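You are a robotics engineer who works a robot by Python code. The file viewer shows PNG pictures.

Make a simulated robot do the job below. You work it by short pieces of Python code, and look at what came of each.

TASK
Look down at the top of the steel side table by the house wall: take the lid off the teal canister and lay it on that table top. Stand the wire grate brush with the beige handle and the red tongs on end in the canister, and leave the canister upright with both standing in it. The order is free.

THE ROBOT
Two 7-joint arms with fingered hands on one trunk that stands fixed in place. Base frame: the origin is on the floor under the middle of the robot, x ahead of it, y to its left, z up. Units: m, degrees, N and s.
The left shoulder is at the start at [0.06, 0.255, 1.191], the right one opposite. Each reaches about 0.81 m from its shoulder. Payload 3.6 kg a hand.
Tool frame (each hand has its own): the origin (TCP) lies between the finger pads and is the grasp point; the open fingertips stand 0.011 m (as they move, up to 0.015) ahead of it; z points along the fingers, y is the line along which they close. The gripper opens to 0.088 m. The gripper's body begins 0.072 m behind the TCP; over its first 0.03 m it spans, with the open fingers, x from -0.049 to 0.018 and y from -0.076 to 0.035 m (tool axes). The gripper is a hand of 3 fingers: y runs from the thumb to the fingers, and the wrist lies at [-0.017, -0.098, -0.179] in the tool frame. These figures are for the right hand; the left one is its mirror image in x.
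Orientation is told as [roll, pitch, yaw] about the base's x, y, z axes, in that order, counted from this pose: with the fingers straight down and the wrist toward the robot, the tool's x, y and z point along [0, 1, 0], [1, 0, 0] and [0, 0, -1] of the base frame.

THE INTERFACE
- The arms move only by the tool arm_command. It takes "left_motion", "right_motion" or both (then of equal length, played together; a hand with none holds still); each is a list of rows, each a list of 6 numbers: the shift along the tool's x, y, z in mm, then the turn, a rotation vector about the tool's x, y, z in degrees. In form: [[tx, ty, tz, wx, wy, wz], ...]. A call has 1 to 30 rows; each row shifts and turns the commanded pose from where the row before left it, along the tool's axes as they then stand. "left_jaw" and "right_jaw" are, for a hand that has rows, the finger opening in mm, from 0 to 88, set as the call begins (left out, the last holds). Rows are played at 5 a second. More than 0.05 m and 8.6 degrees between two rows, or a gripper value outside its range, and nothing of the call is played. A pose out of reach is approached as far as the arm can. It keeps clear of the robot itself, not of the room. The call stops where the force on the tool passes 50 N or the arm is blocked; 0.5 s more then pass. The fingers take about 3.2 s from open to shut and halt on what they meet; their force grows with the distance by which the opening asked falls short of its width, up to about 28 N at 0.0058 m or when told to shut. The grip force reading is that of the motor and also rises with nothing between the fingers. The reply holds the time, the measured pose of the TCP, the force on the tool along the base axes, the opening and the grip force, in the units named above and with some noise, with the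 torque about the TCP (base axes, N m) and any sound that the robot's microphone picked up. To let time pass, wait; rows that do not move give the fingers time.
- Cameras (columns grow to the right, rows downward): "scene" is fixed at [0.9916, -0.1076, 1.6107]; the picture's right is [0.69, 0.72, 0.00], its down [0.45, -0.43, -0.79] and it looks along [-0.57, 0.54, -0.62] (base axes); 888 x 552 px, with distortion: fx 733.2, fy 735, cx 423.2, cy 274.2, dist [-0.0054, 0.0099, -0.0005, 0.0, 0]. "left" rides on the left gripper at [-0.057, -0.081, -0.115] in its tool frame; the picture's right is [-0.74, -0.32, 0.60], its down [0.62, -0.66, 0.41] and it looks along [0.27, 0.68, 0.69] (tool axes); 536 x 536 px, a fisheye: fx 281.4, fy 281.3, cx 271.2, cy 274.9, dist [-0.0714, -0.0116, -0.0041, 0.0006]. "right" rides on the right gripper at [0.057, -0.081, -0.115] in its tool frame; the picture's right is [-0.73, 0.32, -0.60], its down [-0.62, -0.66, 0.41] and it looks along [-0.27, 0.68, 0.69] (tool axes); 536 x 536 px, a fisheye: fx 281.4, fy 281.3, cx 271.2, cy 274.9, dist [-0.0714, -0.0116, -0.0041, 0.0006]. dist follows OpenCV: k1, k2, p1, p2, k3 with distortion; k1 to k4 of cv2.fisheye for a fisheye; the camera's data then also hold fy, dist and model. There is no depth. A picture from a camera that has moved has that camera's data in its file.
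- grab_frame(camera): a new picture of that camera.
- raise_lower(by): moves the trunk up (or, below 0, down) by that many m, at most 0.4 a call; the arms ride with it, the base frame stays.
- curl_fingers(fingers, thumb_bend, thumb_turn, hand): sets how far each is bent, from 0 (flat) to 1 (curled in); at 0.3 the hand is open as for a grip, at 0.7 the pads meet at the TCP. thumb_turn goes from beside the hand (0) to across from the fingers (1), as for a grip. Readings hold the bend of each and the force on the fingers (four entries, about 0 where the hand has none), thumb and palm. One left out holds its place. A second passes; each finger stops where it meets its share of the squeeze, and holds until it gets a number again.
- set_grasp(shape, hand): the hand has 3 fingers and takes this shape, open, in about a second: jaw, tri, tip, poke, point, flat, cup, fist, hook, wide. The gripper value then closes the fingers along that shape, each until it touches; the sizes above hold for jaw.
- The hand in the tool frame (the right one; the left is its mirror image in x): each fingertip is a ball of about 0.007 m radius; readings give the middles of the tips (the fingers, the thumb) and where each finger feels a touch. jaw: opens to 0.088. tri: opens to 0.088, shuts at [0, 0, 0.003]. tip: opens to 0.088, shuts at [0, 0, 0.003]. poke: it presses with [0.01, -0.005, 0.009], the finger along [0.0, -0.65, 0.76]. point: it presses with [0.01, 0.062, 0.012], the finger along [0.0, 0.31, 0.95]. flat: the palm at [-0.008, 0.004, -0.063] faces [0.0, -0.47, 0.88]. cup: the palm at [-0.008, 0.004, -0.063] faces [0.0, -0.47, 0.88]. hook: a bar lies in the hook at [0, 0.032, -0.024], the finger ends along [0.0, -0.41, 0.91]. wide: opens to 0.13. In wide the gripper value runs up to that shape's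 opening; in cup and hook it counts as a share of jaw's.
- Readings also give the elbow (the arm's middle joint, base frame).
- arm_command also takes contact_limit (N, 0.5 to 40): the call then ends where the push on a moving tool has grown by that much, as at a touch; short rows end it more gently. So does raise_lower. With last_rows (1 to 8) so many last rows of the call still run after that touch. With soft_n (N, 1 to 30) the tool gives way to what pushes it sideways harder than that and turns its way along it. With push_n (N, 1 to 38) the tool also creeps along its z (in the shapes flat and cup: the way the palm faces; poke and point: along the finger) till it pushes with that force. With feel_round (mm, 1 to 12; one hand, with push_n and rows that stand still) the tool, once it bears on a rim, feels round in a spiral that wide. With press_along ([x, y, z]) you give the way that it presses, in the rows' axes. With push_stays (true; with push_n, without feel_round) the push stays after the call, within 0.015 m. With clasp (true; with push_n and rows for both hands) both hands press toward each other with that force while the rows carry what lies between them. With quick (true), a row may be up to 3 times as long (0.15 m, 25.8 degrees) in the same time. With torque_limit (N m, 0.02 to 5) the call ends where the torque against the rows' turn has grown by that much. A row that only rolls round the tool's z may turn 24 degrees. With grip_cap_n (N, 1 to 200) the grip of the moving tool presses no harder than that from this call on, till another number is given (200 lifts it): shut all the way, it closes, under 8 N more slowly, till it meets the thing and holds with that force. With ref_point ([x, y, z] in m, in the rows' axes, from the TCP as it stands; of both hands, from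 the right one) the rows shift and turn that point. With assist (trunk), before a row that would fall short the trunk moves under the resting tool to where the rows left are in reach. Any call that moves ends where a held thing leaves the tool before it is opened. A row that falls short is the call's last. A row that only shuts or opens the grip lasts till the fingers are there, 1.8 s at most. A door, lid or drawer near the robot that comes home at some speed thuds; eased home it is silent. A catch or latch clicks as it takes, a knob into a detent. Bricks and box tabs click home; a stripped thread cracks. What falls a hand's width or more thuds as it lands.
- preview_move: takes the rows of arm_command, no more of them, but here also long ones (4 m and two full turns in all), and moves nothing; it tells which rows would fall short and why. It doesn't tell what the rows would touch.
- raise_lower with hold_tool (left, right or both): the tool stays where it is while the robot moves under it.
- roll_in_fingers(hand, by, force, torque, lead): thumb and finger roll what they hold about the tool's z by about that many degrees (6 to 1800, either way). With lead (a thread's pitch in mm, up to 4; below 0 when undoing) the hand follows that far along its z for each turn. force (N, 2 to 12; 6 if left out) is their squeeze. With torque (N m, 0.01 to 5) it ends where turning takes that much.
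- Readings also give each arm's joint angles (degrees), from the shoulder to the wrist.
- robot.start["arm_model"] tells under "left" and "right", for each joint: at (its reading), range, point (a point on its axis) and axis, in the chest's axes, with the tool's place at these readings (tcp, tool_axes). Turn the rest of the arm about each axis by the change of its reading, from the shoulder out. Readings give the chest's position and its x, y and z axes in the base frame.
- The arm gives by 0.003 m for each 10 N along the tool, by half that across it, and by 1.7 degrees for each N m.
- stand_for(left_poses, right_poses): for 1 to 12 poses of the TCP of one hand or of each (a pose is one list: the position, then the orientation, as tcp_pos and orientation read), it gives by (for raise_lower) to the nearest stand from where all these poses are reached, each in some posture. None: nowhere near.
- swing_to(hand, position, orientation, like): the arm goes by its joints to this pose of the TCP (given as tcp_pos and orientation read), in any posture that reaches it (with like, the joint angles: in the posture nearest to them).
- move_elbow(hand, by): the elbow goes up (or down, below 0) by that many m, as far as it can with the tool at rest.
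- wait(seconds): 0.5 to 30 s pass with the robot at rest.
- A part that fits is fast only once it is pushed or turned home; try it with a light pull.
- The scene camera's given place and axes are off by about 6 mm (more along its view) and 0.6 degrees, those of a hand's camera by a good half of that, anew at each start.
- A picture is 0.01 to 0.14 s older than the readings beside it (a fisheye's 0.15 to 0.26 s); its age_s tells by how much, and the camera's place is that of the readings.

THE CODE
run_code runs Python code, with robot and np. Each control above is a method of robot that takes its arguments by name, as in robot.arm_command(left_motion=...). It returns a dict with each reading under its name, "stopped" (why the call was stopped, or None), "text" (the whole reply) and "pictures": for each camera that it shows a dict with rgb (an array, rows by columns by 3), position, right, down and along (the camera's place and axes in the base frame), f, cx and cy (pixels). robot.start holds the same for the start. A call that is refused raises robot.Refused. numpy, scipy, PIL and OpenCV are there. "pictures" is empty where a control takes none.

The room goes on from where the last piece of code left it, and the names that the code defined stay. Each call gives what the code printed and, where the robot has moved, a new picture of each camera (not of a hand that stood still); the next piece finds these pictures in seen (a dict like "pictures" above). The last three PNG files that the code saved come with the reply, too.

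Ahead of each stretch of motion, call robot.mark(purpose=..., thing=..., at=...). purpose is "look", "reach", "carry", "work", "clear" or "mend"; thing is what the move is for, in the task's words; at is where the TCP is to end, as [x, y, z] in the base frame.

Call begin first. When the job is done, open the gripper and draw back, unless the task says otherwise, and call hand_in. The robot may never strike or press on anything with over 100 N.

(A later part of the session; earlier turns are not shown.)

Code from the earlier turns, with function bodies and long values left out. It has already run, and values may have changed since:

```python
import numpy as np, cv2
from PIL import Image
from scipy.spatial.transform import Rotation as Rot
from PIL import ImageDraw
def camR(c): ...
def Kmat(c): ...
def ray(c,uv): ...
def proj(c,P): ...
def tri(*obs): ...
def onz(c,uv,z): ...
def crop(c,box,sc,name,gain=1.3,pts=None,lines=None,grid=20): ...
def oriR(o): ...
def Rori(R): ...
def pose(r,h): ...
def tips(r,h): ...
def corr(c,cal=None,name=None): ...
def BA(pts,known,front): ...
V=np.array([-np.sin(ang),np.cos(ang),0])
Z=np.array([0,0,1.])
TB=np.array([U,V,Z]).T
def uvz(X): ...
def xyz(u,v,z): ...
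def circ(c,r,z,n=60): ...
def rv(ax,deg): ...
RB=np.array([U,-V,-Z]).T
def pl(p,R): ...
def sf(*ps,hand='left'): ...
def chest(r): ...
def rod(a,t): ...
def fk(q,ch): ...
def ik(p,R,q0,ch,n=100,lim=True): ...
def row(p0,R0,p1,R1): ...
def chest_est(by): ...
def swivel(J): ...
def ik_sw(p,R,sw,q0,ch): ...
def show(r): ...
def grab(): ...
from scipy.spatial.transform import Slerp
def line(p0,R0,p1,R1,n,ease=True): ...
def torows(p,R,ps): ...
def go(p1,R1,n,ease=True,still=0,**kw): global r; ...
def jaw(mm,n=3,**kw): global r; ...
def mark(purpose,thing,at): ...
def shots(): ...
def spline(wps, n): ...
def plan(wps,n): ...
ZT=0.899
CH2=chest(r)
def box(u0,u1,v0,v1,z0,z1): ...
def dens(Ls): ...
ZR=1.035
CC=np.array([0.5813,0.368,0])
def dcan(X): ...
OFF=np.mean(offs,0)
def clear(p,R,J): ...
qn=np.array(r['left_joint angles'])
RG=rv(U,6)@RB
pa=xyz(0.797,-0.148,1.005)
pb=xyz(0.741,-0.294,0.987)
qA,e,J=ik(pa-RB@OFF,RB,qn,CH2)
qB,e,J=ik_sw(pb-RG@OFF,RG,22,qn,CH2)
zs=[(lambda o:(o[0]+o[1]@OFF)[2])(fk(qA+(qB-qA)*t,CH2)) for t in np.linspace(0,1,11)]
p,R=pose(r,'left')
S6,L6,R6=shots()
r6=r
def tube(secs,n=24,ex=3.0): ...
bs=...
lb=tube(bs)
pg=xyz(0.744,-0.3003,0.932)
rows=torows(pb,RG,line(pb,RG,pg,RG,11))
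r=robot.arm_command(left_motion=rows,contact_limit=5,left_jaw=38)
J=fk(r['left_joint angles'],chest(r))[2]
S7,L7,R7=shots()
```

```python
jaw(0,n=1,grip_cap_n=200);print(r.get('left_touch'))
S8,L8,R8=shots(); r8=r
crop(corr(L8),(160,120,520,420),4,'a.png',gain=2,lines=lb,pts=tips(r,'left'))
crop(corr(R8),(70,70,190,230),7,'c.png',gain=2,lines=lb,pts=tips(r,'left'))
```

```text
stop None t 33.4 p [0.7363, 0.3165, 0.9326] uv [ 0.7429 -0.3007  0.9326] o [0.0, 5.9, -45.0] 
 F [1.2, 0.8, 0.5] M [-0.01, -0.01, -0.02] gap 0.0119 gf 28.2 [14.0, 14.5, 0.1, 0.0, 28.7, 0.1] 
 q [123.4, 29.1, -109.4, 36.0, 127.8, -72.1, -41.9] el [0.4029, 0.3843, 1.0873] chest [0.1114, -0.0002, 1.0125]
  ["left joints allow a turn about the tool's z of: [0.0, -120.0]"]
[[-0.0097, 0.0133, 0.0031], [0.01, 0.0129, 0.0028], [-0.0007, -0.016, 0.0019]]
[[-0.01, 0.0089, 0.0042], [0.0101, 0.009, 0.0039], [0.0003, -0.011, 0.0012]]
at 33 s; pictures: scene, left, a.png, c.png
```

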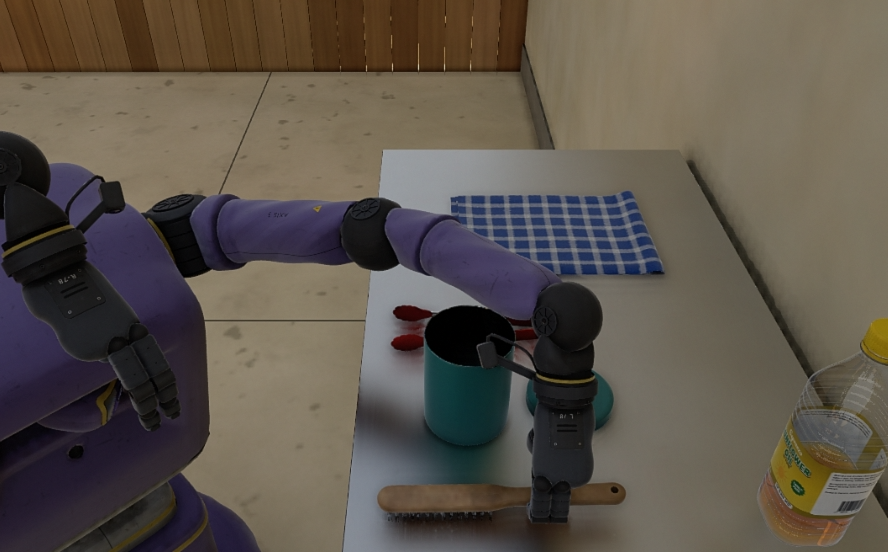

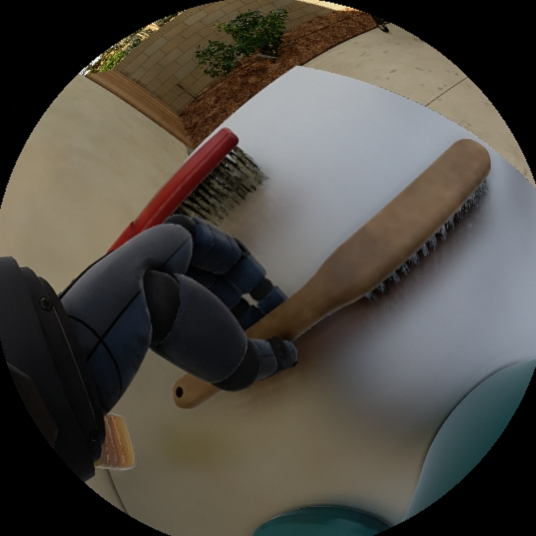

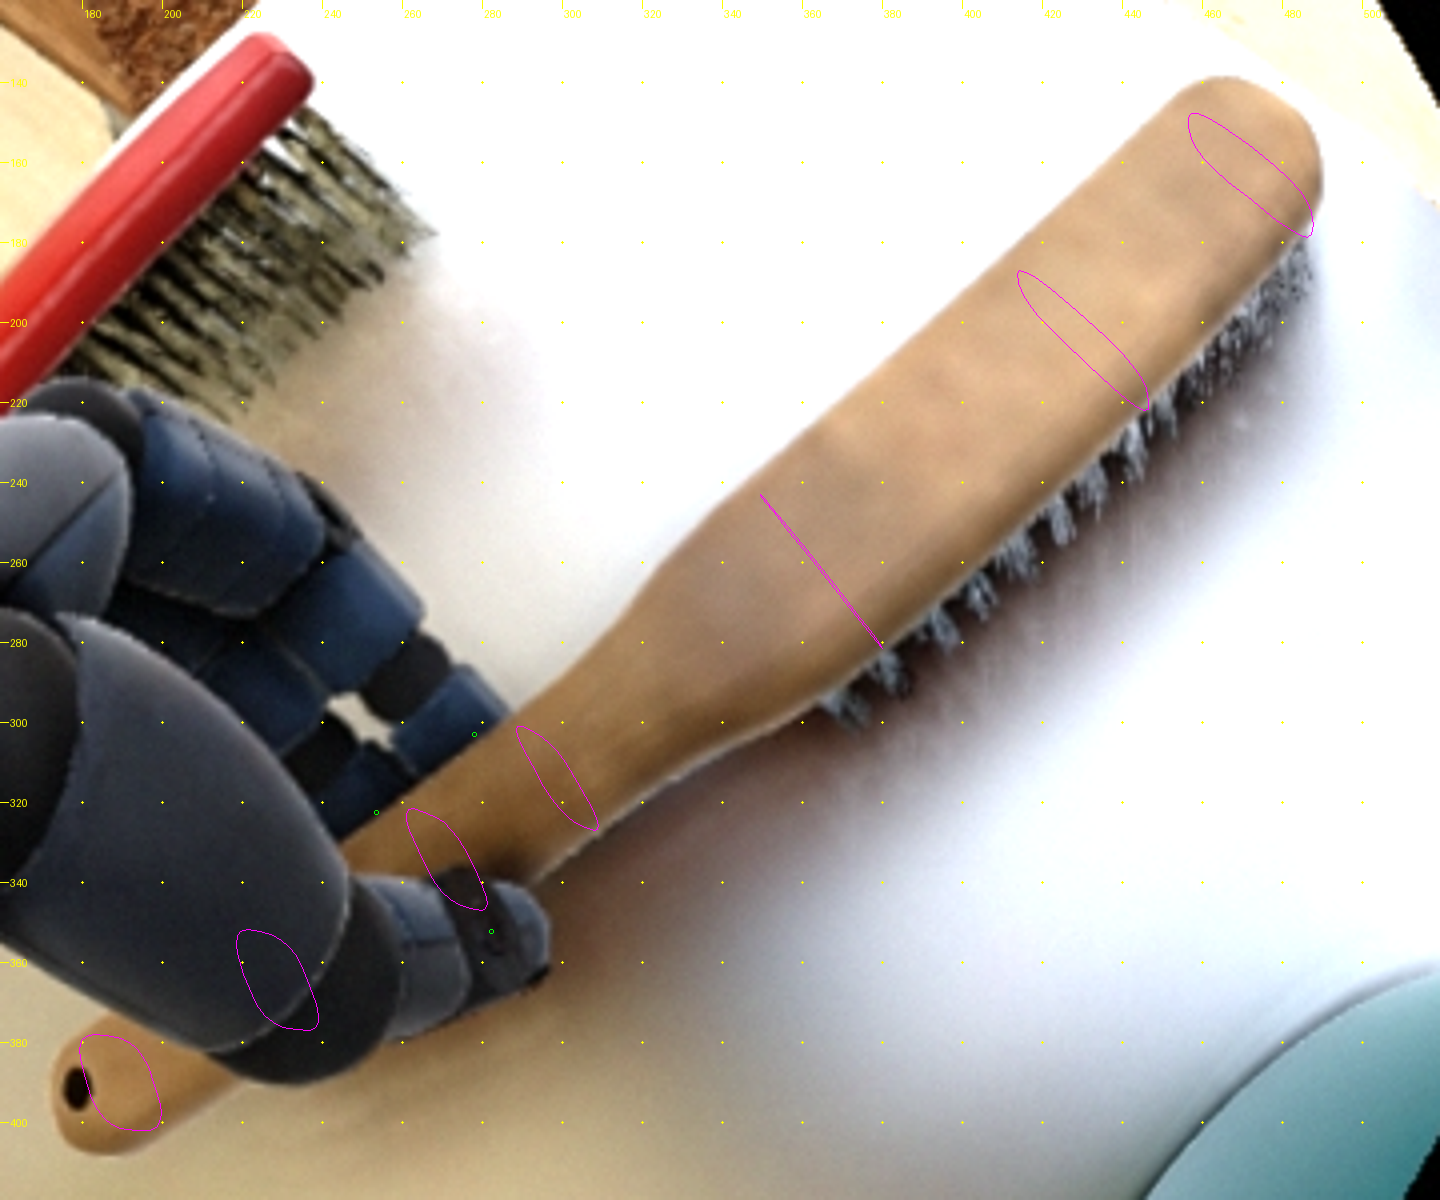

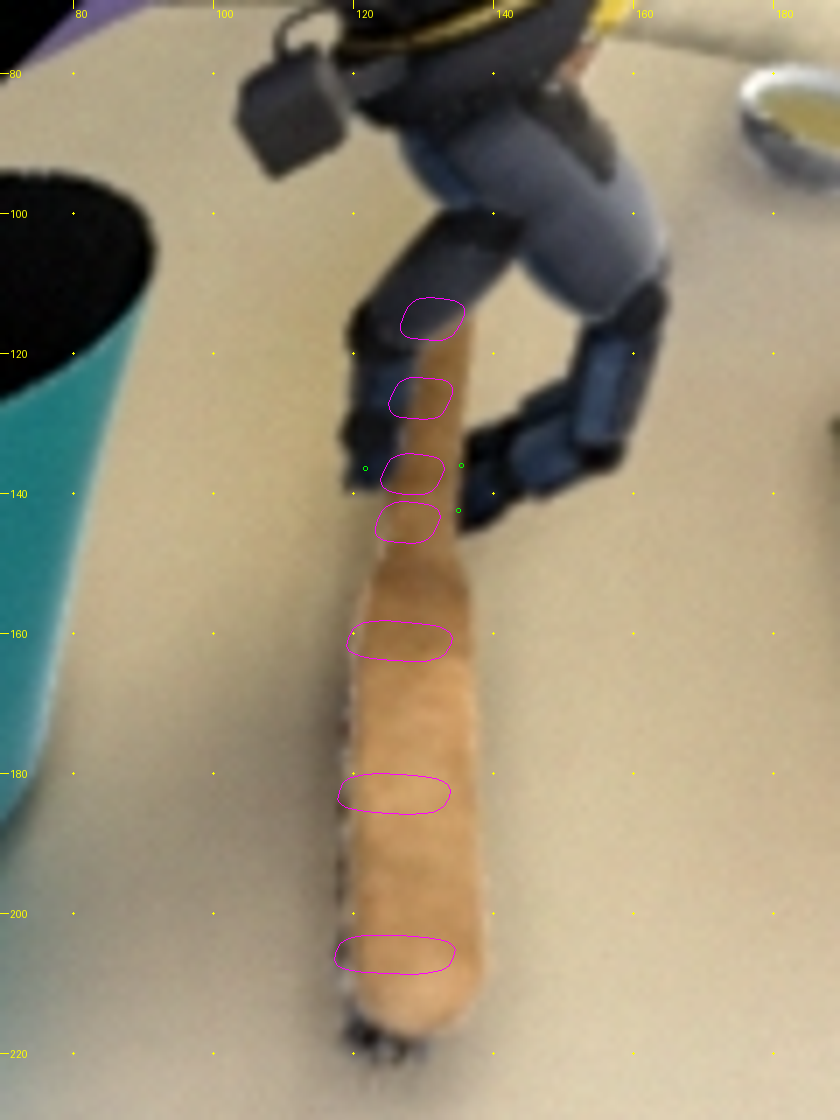

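```python
CH2=chest(r); pG,RGm=pose(r,'left')
# brush points in the tool frame
BT=np.array([[x,y,z] for x in np.linspace(-0.176,-0.05,6) for y in (-0.015,0.013) for z in (-0.003,0.034)]+[[0.096,0,0]])
def Rins(yaw,lean): return rv(Z,yaw-45.3)@rv(V,-90+lean)@RB
def sim(ps,obj,every=2):
    q=np.array(r['left_joint angles']);ch=chest(r)
    for i,(p,R) in enumerate(ps):
        q,e,J=ik(p-R@OFF,R,q,ch); X=p+obj@R.T
        if i%every==every-1: print(uvz(p).round(3),q.round(),round(e,4),'sw',round(swivel(J)),'elz',J[3][2].round(3),clear(p,R,J),'obj',round(dcan(X).min()*1000),round((X[:,2].min()-ZT)*1000))
for yaw in [10]:
    D=np.array([np.cos(np.radians(yaw)),np.sin(np.radians(yaw)),0]); RI=Rins(yaw,6)
    foot=np.array([-0.176,0,0.004])
    ptop=CC+D*0.002+Z*1.062-RI@foot
    sl=Slerp([0,1],Rot.from_matrix([RGm,RI])); Rm=lambda a: sl(a).as_matrix()
    wps=[(pG+[0,0,0.035],RGm),(xyz(0.738,-0.297,1.03),Rm(0.2)),(xyz(0.72,-0.27,1.15),Rm(0.6)),(xyz(0.70,-0.215,1.235),Rm(0.9)),(ptop,RI)]
    ps,rows,ok=plan(wps,30); sim(ps+line(ptop,RI,ptop-Z*0.16,RI,4)+line(ptop-Z*0.16,RI,ptop-Z*0.16-D*0.08,RI,2),BT)
```

```text
max step 18.263416122380335 4.886847456266199 every row is in reach
[ 0.743 -0.301  0.949] [ 125.   28. -109.   34.  128.  -74.  -42.] 0.0 sw 14 elz 1.091 [46. 57. 30. 41.] obj 75 15
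[ 0.743 -0.301  0.97 ] [ 126.   26. -109.   29.  128.  -78.  -44.] 0.0 sw 14 elz 1.098 [57. 66. 50. 43.] obj 75 36
[ 0.742 -0.3    0.992] [ 129.   28. -109.   34.  127.  -76.  -43.] 0.0 sw 13 elz 1.111 [75. 73. 65. 49.] obj 73 48
[ 0.74  -0.298  1.015] [ 134.   34. -110.   48.  123.  -68.  -42.] 0.0 sw 13 elz 1.127 [98. 79. 73. 55.] obj 70 48
[ 0.737 -0.296  1.042] [ 138.   38. -111.   57.  119.  -63.  -42.] 0.0 sw 12 elz 1.14 [118.  91.  83.  69.] obj 64 52
[ 0.733 -0.291  1.071] [ 142.   41. -111.   65.  115.  -59.  -43.] 0.0 sw 10 elz 1.149 [137. 108.  96.  88.] obj 57 60
[ 0.728 -0.284  1.102] [ 146.   45. -110.   71.  111.  -54.  -45.] 0.0 sw 8 elz 1.155 [156. 128. 107. 108.] obj 48 71
[ 0.723 -0.276  1.133] [ 149.   48. -110.   77.  107.  -51.  -47.] 0.0 sw 6 elz 1.157 [172. 147. 117. 128.] obj 38 85
[ 0.718 -0.265  1.163] [ 152.   52. -109.   82.  104.  -48.  -51.] 0.0 sw 3 elz 1.156 [187. 166. 128. 148.] obj 27 101
[ 0.712 -0.252  1.196] [ 154.   55. -107.   85.  103.  -46.  -57.] 0.0 sw -1 elz 1.153 [204. 187. 142. 172.] obj 13 125
[ 0.707 -0.235  1.223] [ 156.   58. -105.   88.  102.  -44.  -63.] 0.0 sw -5 elz 1.147 [218. 202. 154. 190.] obj 14 146
[ 0.701 -0.217  1.235] [ 156.   62. -103.   92.  102.  -42.  -67.] 0.0 sw -9 elz 1.135 [224. 205. 156. 195.] obj 20 156
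[ 0.694 -0.198  1.236] [ 157.   67. -102.   96.  102.  -41.  -71.] 0.0 sw -13 elz 1.119 [228. 200. 155. 193.] obj 22 158
[ 0.688 -0.178  1.237] [ 158.   71. -101.  100.  103.  -40.  -75.] 0.0002 sw -17 elz 1.105 [233. 198. 158. 191.] obj 23 159
[ 0.684 -0.164  1.237] [ 158.   74. -101.  102.  104.  -41.  -77.] 0.0001 sw -19 elz 1.094 [237. 198. 161. 189.] obj 24 160
[ 0.684 -0.164  1.157] [ 153.   83. -105.  113.   96.  -32.  -74.] 0.0 sw -16 elz 1.053 [174. 121.  99. 109.] obj -39 80
[ 0.684 -0.164  1.077] [ 147.   89. -111.  121.   85.  -22.  -71.] 0.0 sw -11 elz 1.022 [124.  50.  71.  29.] obj -40 0
[ 0.619 -0.118  1.077] [ 151.  101. -106.  136.   83.  -33.  -66.] 0.0001 sw -21 elz 0.978 [189. 108. 139.  89.] obj -13 0
at 33 s; pictures: scene
```

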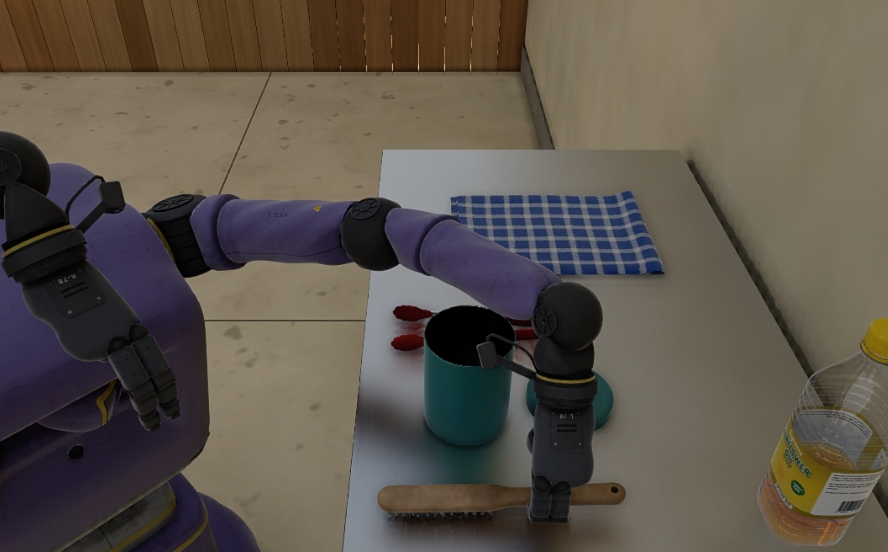

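```python
mark('carry','wire grate brush with the beige handle',ptop-Z*0.16)
go(pG+[0,0,0.04],RGm,6)
print(r.get('left_touch'))
```

```text
stop None t 35.6 p [0.737, 0.3185, 0.9722] uv [ 0.7448 -0.2998  0.9722] o [0.1, 5.9, -45.0] 
 F [-0.2, -0.2, -1.9] M [0.12, -0.07, 0.02] gap 0.0119 gf 27.4 [13.9, 14.4, 0.1, 0.0, 28.4, 0.0] 
 q [125.2, 24.3, -107.3, 25.8, 127.3, -79.1, -44.4] el [0.4058, 0.358, 1.1009] chest [0.1116, -0.0002, 1.0125]
  ["left joints allow a turn about the tool's z of: [0.0, -120.0]"]
[[-0.0095, 0.0092, 0.004], [0.0097, 0.009, 0.0038], [-0.0009, -0.0108, 0.0019]]
at 36 s; pictures: scene, left
```

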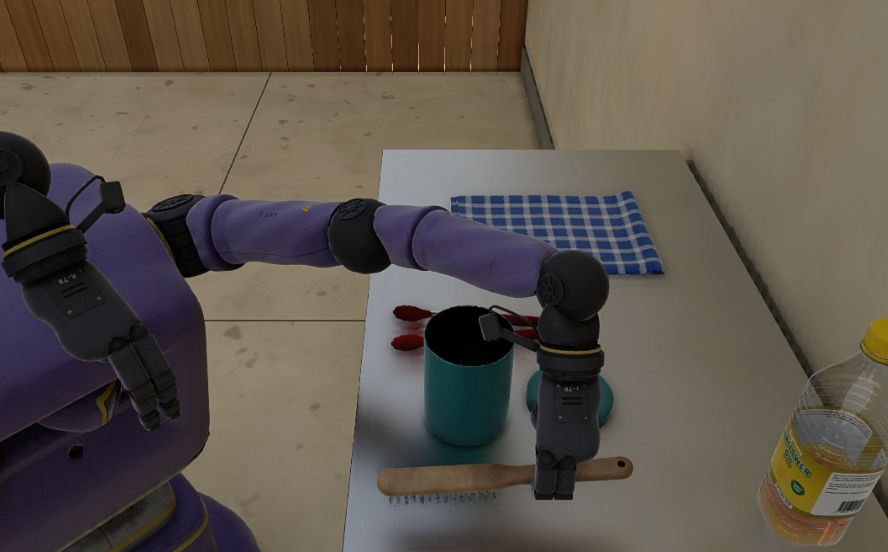

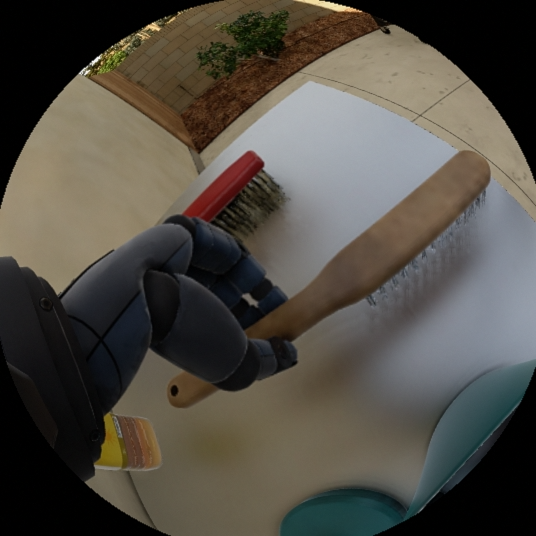

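```python
def sag(X,a): return (np.array(X)-[0,0,0.003])@rv([0,1,0],a).T+[0,0,0.003]
print(sag(foot,5))
RI=Rins(10,11.5); ptop=CC+D*0.002+Z*1.062-RI@sag(foot,5)
sl=Slerp([0,1],Rot.from_matrix([RGm,RI]))
wps=[(xyz(0.738,-0.299,1.04),Rm(0.18)),(xyz(0.725,-0.29,1.15),Rm(0.55)),(xyz(0.705,-0.235,1.24),Rm(0.88)),(ptop,RI)]
ps,rows,ok=plan(wps,26); sim(ps,np.r_[sag(BT,4),sag(BT,15)])
if ok:
    r=robot.arm_command(left_motion=rows);show(r);print(r.get('left_touch'))
```

```text
[-0.1752  0.      0.0193]
max step 21.340565085939307 5.125535512304438 every row is in reach
[ 0.743 -0.3    0.986] [ 128.   27. -108.   32.  126.  -77.  -43.] 0.0002 sw 12 elz 1.107 [69. 71. 61. 47.] obj 71 0
[ 0.741 -0.3    1.006] [ 131.   30. -108.   39.  125.  -74.  -43.] 0.0 sw 12 elz 1.119 [86. 79. 73. 56.] obj 70 10
[ 0.739 -0.299  1.032] [ 134.   33. -108.   45.  122.  -71.  -43.] 0.0 sw 11 elz 1.132 [107.  93.  89.  71.] obj 68 23
[ 0.736 -0.298  1.062] [ 138.   35. -108.   52.  120.  -67.  -44.] 0.0 sw 10 elz 1.145 [128. 111. 105.  90.] obj 66 36
[ 0.732 -0.296  1.095] [ 142.   38. -108.   59.  116.  -63.  -46.] 0.0 sw 8 elz 1.155 [149. 132. 120. 112.] obj 61 51
[ 0.728 -0.293  1.128] [ 145.   41. -107.   65.  113.  -58.  -49.] 0.0 sw 6 elz 1.162 [168. 154. 132. 134.] obj 56 69
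[ 0.723 -0.288  1.162] [ 148.   44. -106.   70.  110.  -55.  -53.] 0.0 sw 4 elz 1.166 [185. 176. 145. 157.] obj 48 91
[ 0.717 -0.274  1.201] [ 151.   48. -104.   74.  108.  -52.  -58.] 0.0 sw 0 elz 1.167 [205. 202. 163. 185.] obj 34 123
[ 0.711 -0.254  1.231] [ 153.   52. -102.   78.  107.  -50.  -64.] 0.0 sw -5 elz 1.162 [222. 220. 174. 205.] obj 31 151
[ 0.704 -0.232  1.24 ] [ 154.   57. -100.   84.  106.  -48.  -68.] 0.0 sw -9 elz 1.149 [229. 220. 172. 208.] obj 29 161
[ 0.697 -0.207  1.24 ] [155.  63. -99.  91. 105. -46. -71.] 0.0 sw -13 elz 1.131 [234. 213. 168. 203.] obj 25 161
[ 0.69  -0.182  1.239] [156.  68. -98.  95. 106. -46. -74.] 0.0 sw -17 elz 1.115 [241. 209. 170. 199.] obj 24 160
[ 0.685 -0.165  1.238] [157.  72. -98.  98. 106. -47. -76.] 0.0001 sw -20 elz 1.103 [247. 208. 173. 196.] obj 23 159
stop stopped in row 12 (left hand): the held thing left the tool; the commanded pose is now the measured one t 38.3 p [0.7187, 0.3096, 1.1198] uv [ 0.7256 -0.2931  1.1198] o [34.1, -2.8, -59.0] 
 F [-0.4, 0.9, -0.3] M [-0.01, 0.02, 0.02] gap 0.0003 gf 12.6 [0.1, 0.1, 0.0, 0.0, 0.1, 0.1] 
 q [146.0, 39.5, -110.0, 63.2, 115.4, -58.5, -47.7] el [0.3264, 0.4334, 1.1658] chest [0.1098, 0.0009, 1.0136]
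  ["left joints allow a turn about the tool's z of: [30.0, -170.0]", 'heard: thud', 'stopped in row 12 (left hand): the held thing left the tool; the commanded pose is now the measured one']
None
at 38 s; pictures: scene, left
```

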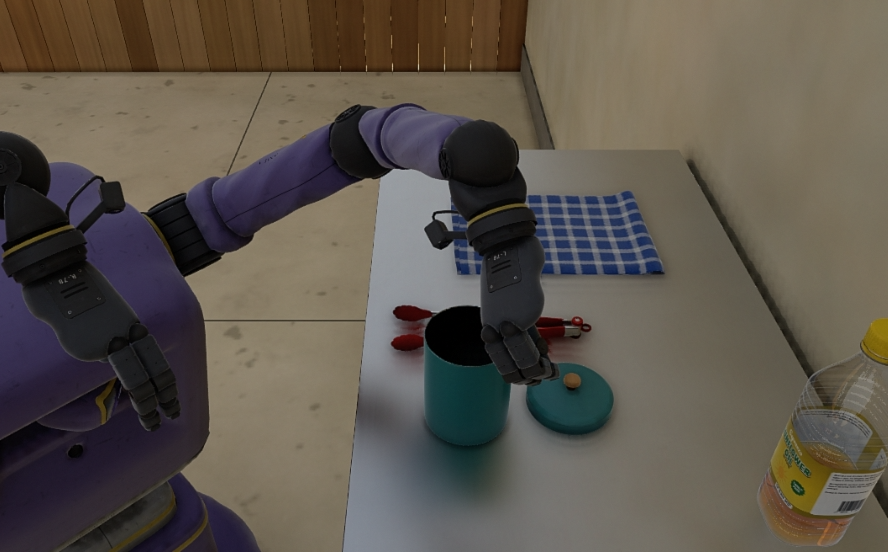

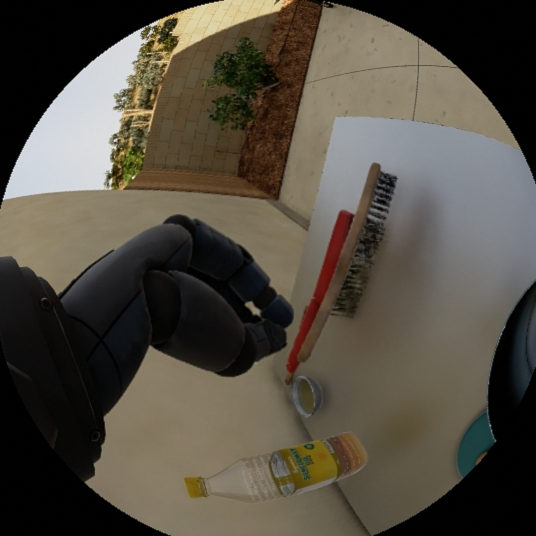

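```python
S9,L9,R9=shots(); r9=r
crop(corr(L9),(260,100,480,430),4,'a.png',gain=2)
crop(corr(R9),(70,50,290,260),6,'b.png',gain=2)
crop(corr(R8),(70,50,290,260),6,'c.png',gain=2)
```

```text
at 39 s; pictures: a.png, b.png, c.png
```

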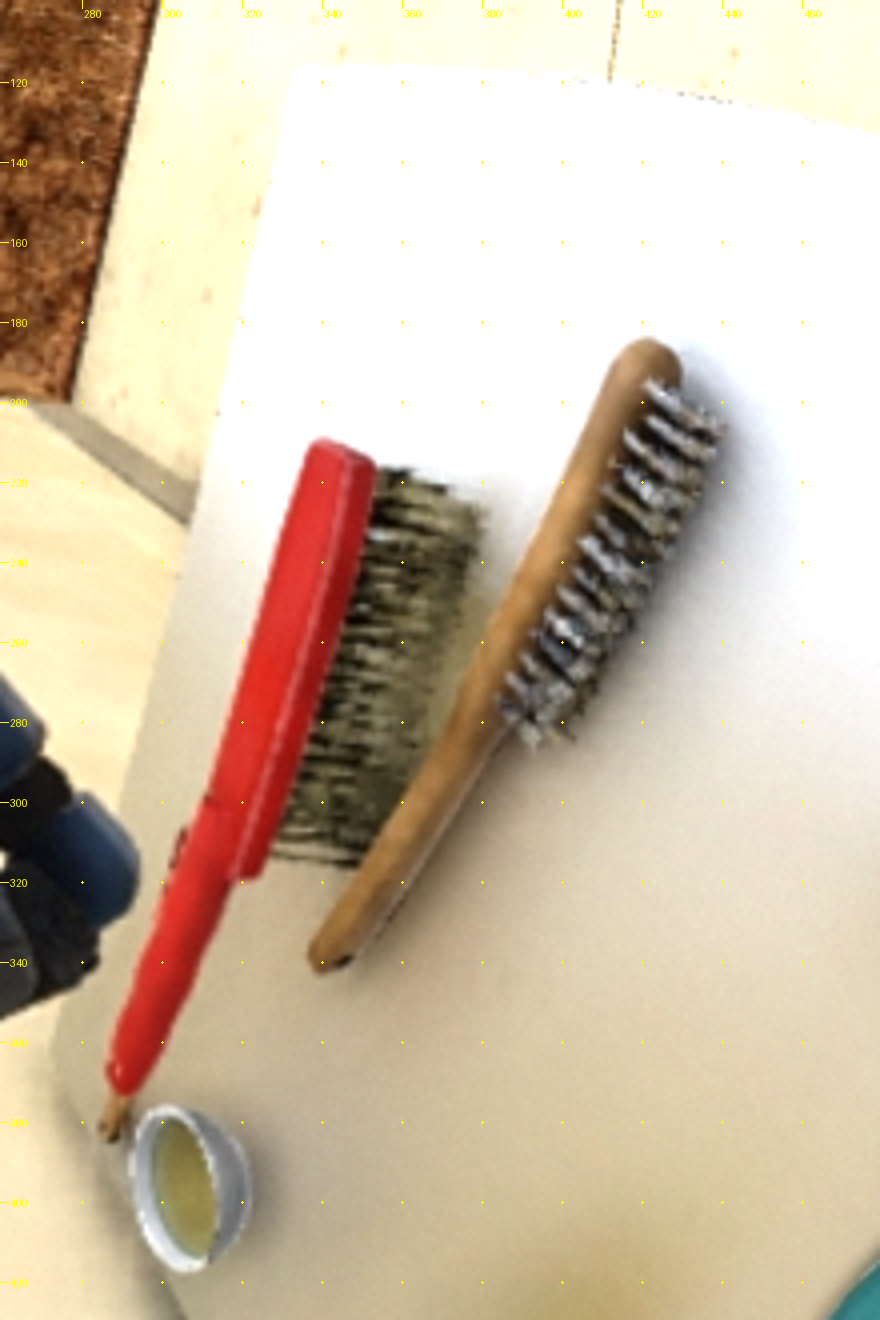

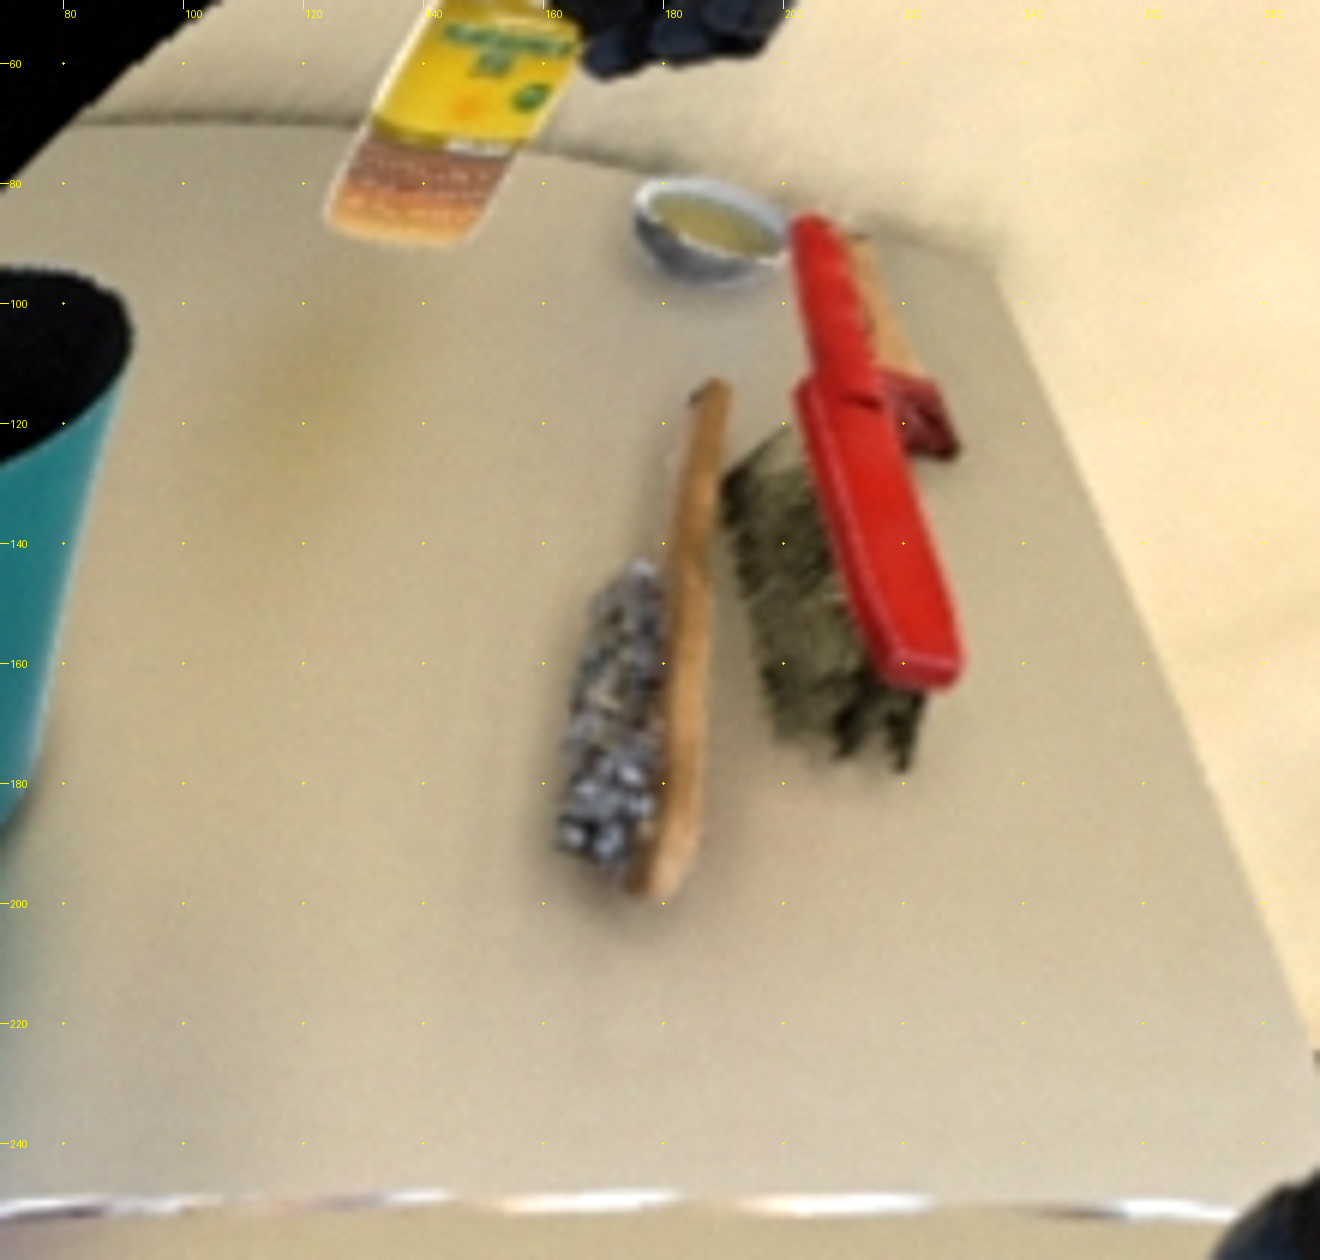

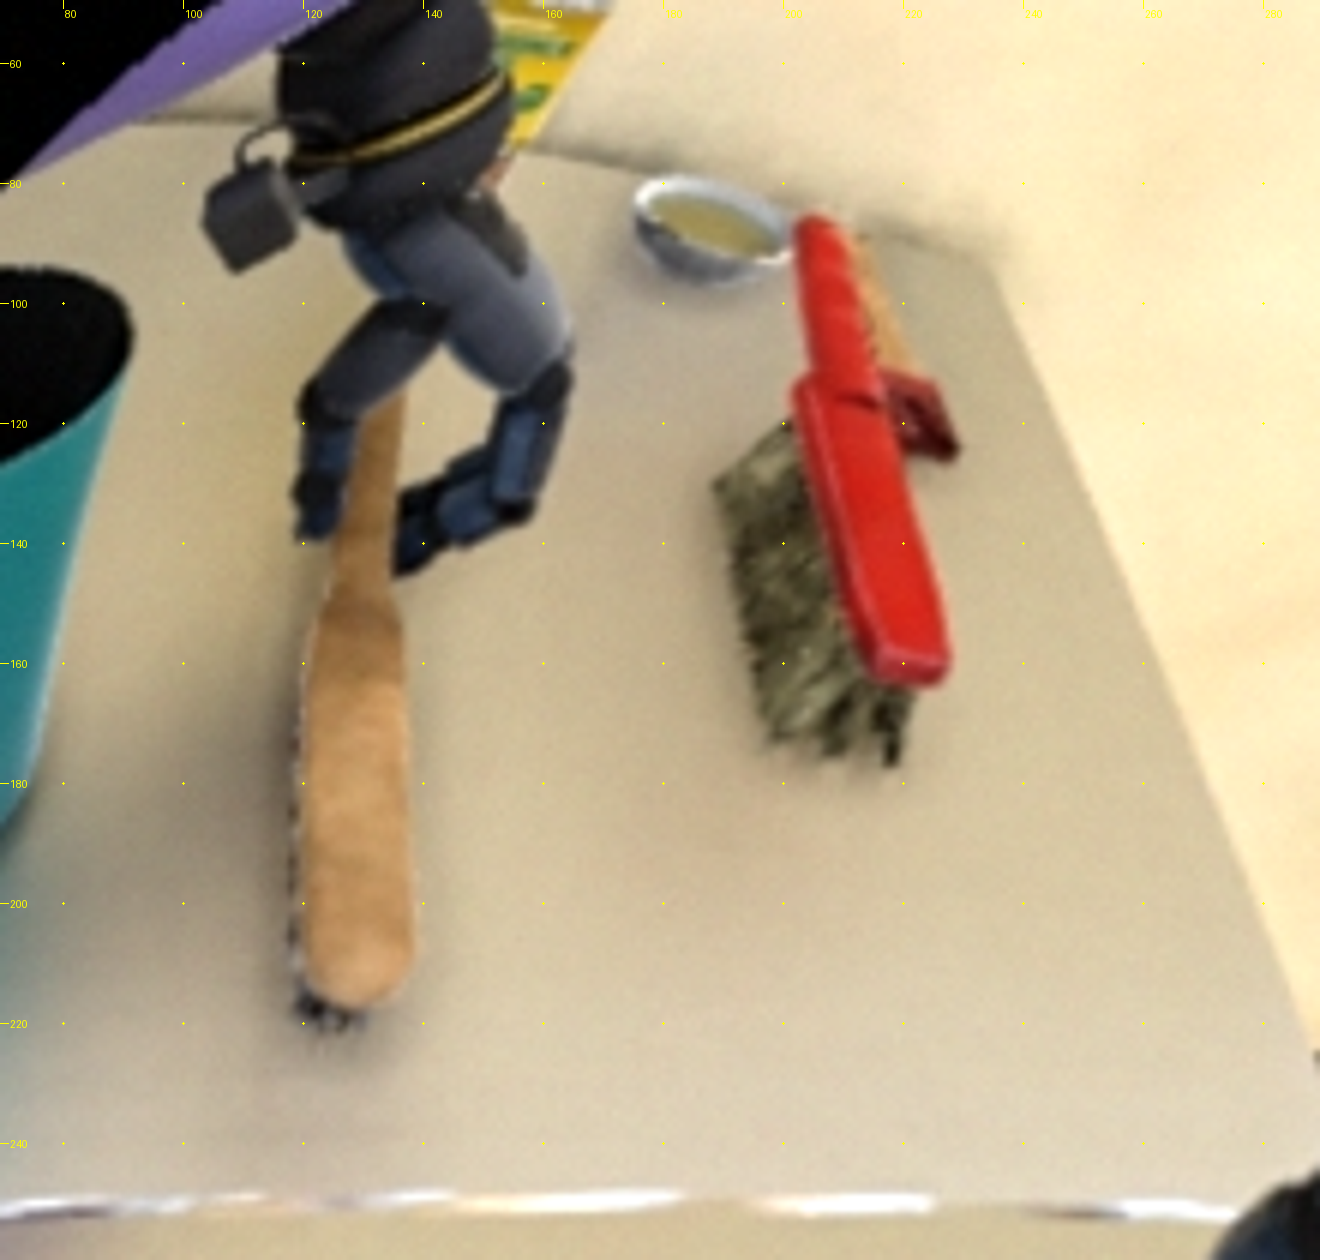

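```python
S10,L10,R10=shots()
cl,cr=corr(L10),corr(R10)
for k,a,b in [('head end',(422,185),(177.5,198.5)),('hole',(344.5,340),(185.6,116)),('handle end',(339,342),(188.5,113)),('br near tip',(439,207),(162.5,188)),('br far root',(384,277),(177,143)),('red near top L',(345,212),(215,160.5)),('red near top R',(338,210),(229,159)),('red end',(290,372),(204.5,86)),('red step',(312,299),(214,116.5))]:
    X,e=tri((cl,a),(cr,b));print(k,uvz(X),X,e)
def ortho(c,z,name,u0=0.52,u1=0.98,v0=-0.6,v1=-0.2,res=0.0004,gain=1.8):
    us=np.arange(u0,u1,res);vs=np.arange(v1,v0,-res);UU,VV=np.meshgrid(us,vs)
    X=np.c_[UU.ravel(),VV.ravel(),np.full(UU.size,z)]@TB.T;uv=proj(c,X).astype(np.float32)
    im=cv2.remap(c['rgb'],uv[:,0].reshape(UU.shape),uv[:,1].reshape(UU.shape),cv2.INTER_CUBIC)
    im=Image.fromarray(np.clip(im*gain,0,255).astype(np.uint8));d=ImageDraw.Draw(im)
    for u in np.arange(np.ceil(u0*50)/50,u1,0.02):
        d.text(((u-u0)/res-10,2),f'{u:.2f}',fill='blue')
        for v in np.arange(np.ceil(v0*50)/50,v1,0.02):
            x,y=(u-u0)/res,(v1-v)/res;d.ellipse([x-1,y-1,x+1,y+1],fill='blue')
    for v in np.arange(np.ceil(v0*50)/50,v1,0.02): d.text((2,(v1-v)/res-5),f'{v:.2f}',fill='blue')
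    im.save(name)
ortho(cl,0.913,'a.png');ortho(cr,0.913,'b.png')
crop(cl,(260,100,480,430),4,'c.png',gain=1.6)
```

```text
head end [ 0.6179 -0.3942  0.9149] [0.7148 0.1619 0.9149] [array([0.1, 0. ]), array([ 0.1, -0. ])]
hole [ 0.8664 -0.433   0.9206] [0.9172 0.3113 0.9206] [array([-2.2, -0.2]), array([-1.2,  0.8])]
handle end [ 0.8736 -0.438   0.9259] [0.9259 0.3128 0.9259] [array([-2.5, -0.3]), array([-1.4,  1. ])]
br near tip [ 0.6357 -0.3651  0.9147] [0.7067 0.195  0.9147] [array([-2.7, -0.5]), array([-1.8,  0.9])]
br far root [ 0.7396 -0.3957  0.9339] [0.8015 0.2474 0.9339] [array([-1.9, -0.3]), array([-1.1,  0.7])]
red near top L [ 0.6824 -0.4595  0.9625] [0.8066 0.1618 0.9625] [array([3.8, 0. ]), array([ 2.2, -1.7])]
red near top R [ 0.6871 -0.4846  0.9631] [0.8277 0.1475 0.9631] [array([-0.9, -0. ]), array([-0.5,  0.4])]
red end [ 0.9649 -0.4712  0.9694] [1.0136 0.3544 0.9694] [array([-1.3,  0. ]), array([-0.7,  0.6])]
red step [ 0.8185 -0.4752  0.9691] [0.9134 0.2475 0.9691] [array([-0.2, -0. ]), array([-0.1,  0.1])]
at 39 s; pictures: a.png, b.png, c.png
```

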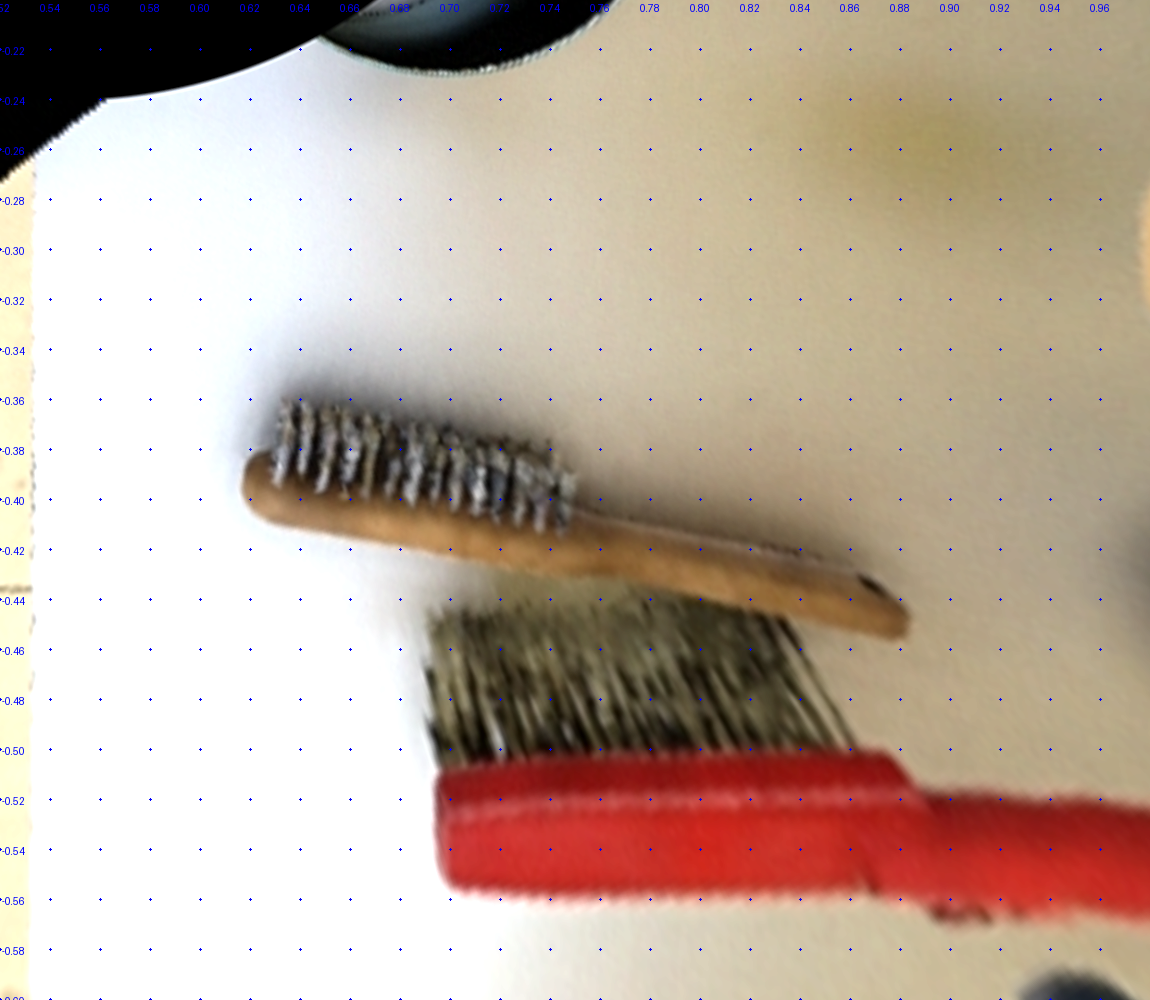

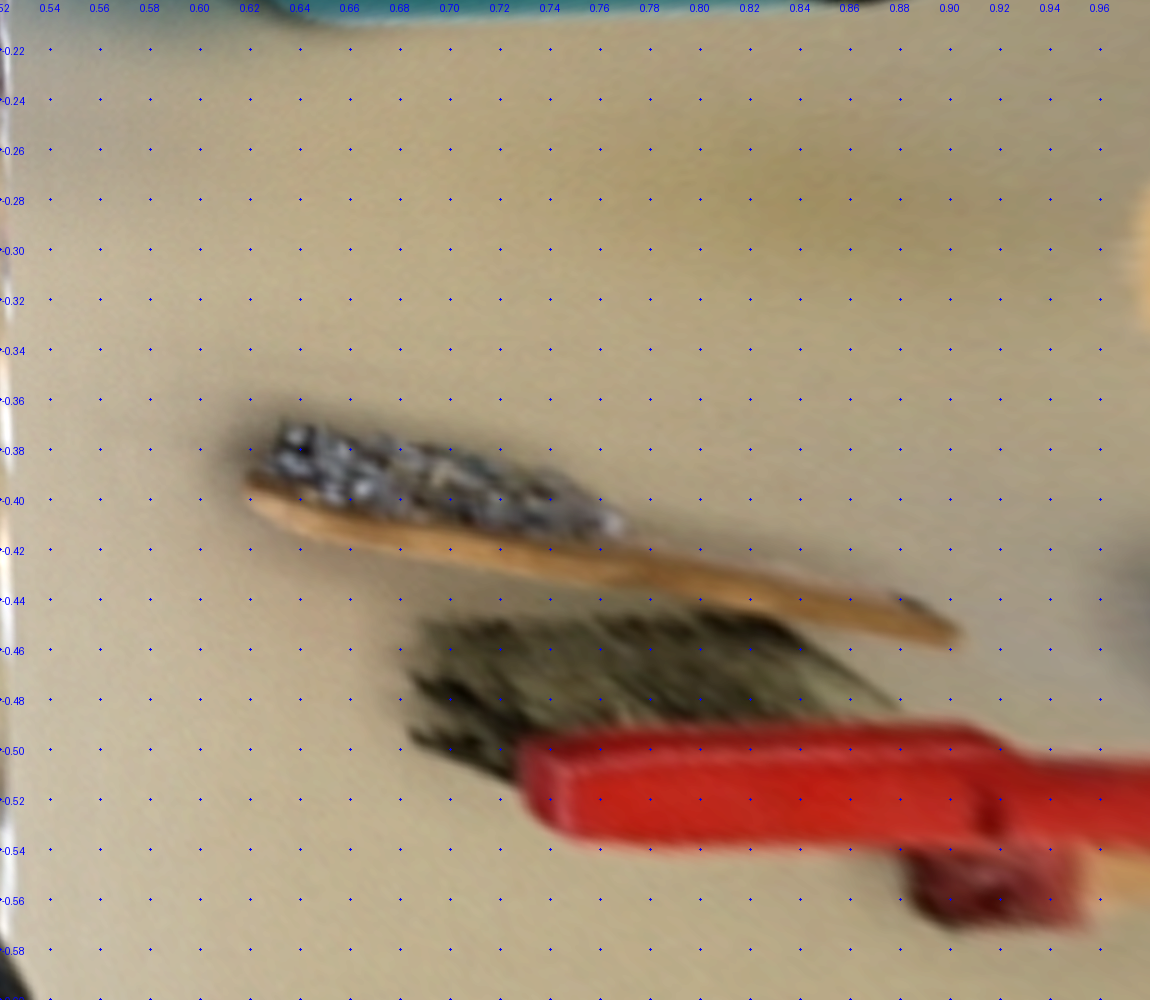

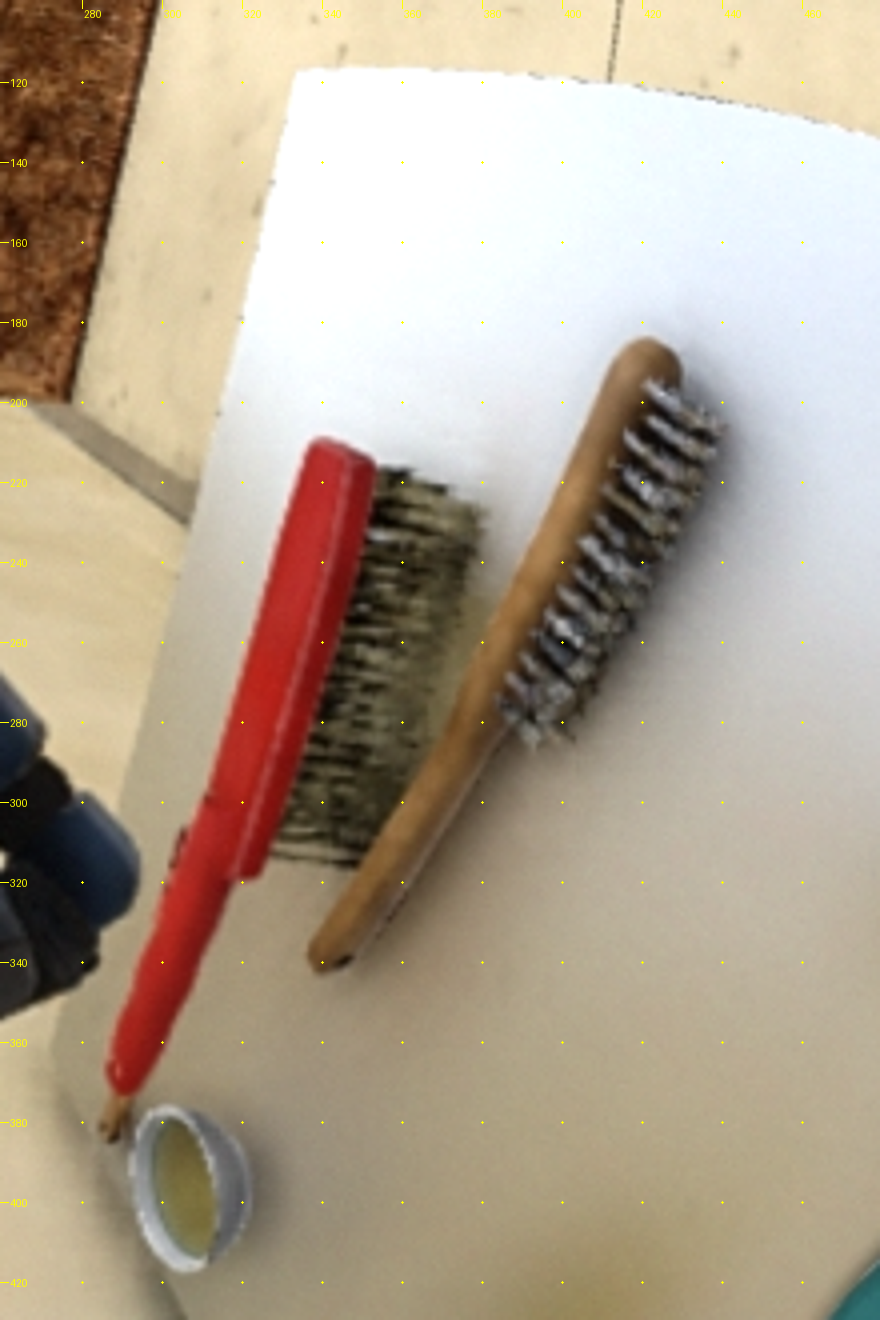

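```python
def toolview(c,rr,x,name,res=0.0002,gain=2.5):
    p,R=pose(rr,'left'); ys=np.arange(-0.08,0.09,res); zs=np.arange(-0.12,0.04,res); YY,ZZ=np.meshgrid(ys,zs)
    X=p+np.c_[np.full(YY.size,x),YY.ravel(),ZZ.ravel()]@R.T; uv=proj(c,X).astype(np.float32)
    im=cv2.remap(c['rgb'],uv[:,0].reshape(YY.shape),uv[:,1].reshape(YY.shape),cv2.INTER_CUBIC)
    im=Image.fromarray(np.clip(im*gain,0,255).astype(np.uint8));d=ImageDraw.Draw(im)
    f=lambda y,z:((y+0.08)/res,(z+0.12)/res)
    for y in np.arange(-0.07,0.09,0.01):
        d.text((f(y,0)[0]-8,2),f'{y*1000:.0f}',fill='red')
        for z in np.arange(-0.11,0.04,0.01):
            a,b=f(y,z);d.ellipse([a-1,b-1,a+1,b+1],fill='red')
    for z in np.arange(-0.11,0.04,0.01): d.text((2,f(0,z)[1]-5),f'{z*1000:.0f}',fill='red')
    for t in rr['left_fingertips']:
        a,b=f(t[1],t[2]);k=0.007/res;d.ellipse([a-k,b-k,a+k,b+k],outline='lime')
    im.save(name)
toolview(corr(R6),r6,-0.01,'a.png');toolview(corr(L6),r6,-0.01,'b.png')
# red brush and beige brush models
B0=xyz(0.617,-0.396,0.9135); E=xyz(0.882,-0.446,0.9135)-B0; E/=np.linalg.norm(E); N=np.cross(Z,E)
def bpt(s_,n_,z_): return B0+E*s_+N*n_+Z*z_
def ring(s_,w,h,n0=0,ex=3.):
    t=np.linspace(0,2*np.pi,25);return np.array([bpt(s_,n0+h/2*np.sign(a)*abs(a)**(2/ex),w/2*np.sign(b)*abs(b)**(2/ex)) for a,b in zip(np.cos(t),np.sin(t))])
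lb2=[ring(0.017,0.028,0.013),ring(0.06,0.028,0.013),ring(0.112,0.028,0.013),ring(0.16,0.017,0.014),ring(0.25,0.019,0.016,-0.002)]+dens([[bpt(0.012,0.0295,0.011),bpt(0.126,0.0295,0.011),bpt(0.126,0.0295,-0.011),bpt(0.012,0.0295,-0.011),bpt(0.012,0.0295,0.011)]])
lr=dens(box(0.68,0.825,-0.488,-0.459,0.951,0.965)+box(0.69,0.83,-0.50,-0.445,0.899,0.899))
crop(cl,(280,170,460,390),6,'c.png',gain=1.6,lines=lb2+lr)
```

```text
at 39 s; pictures: a.png, b.png, c.png
```

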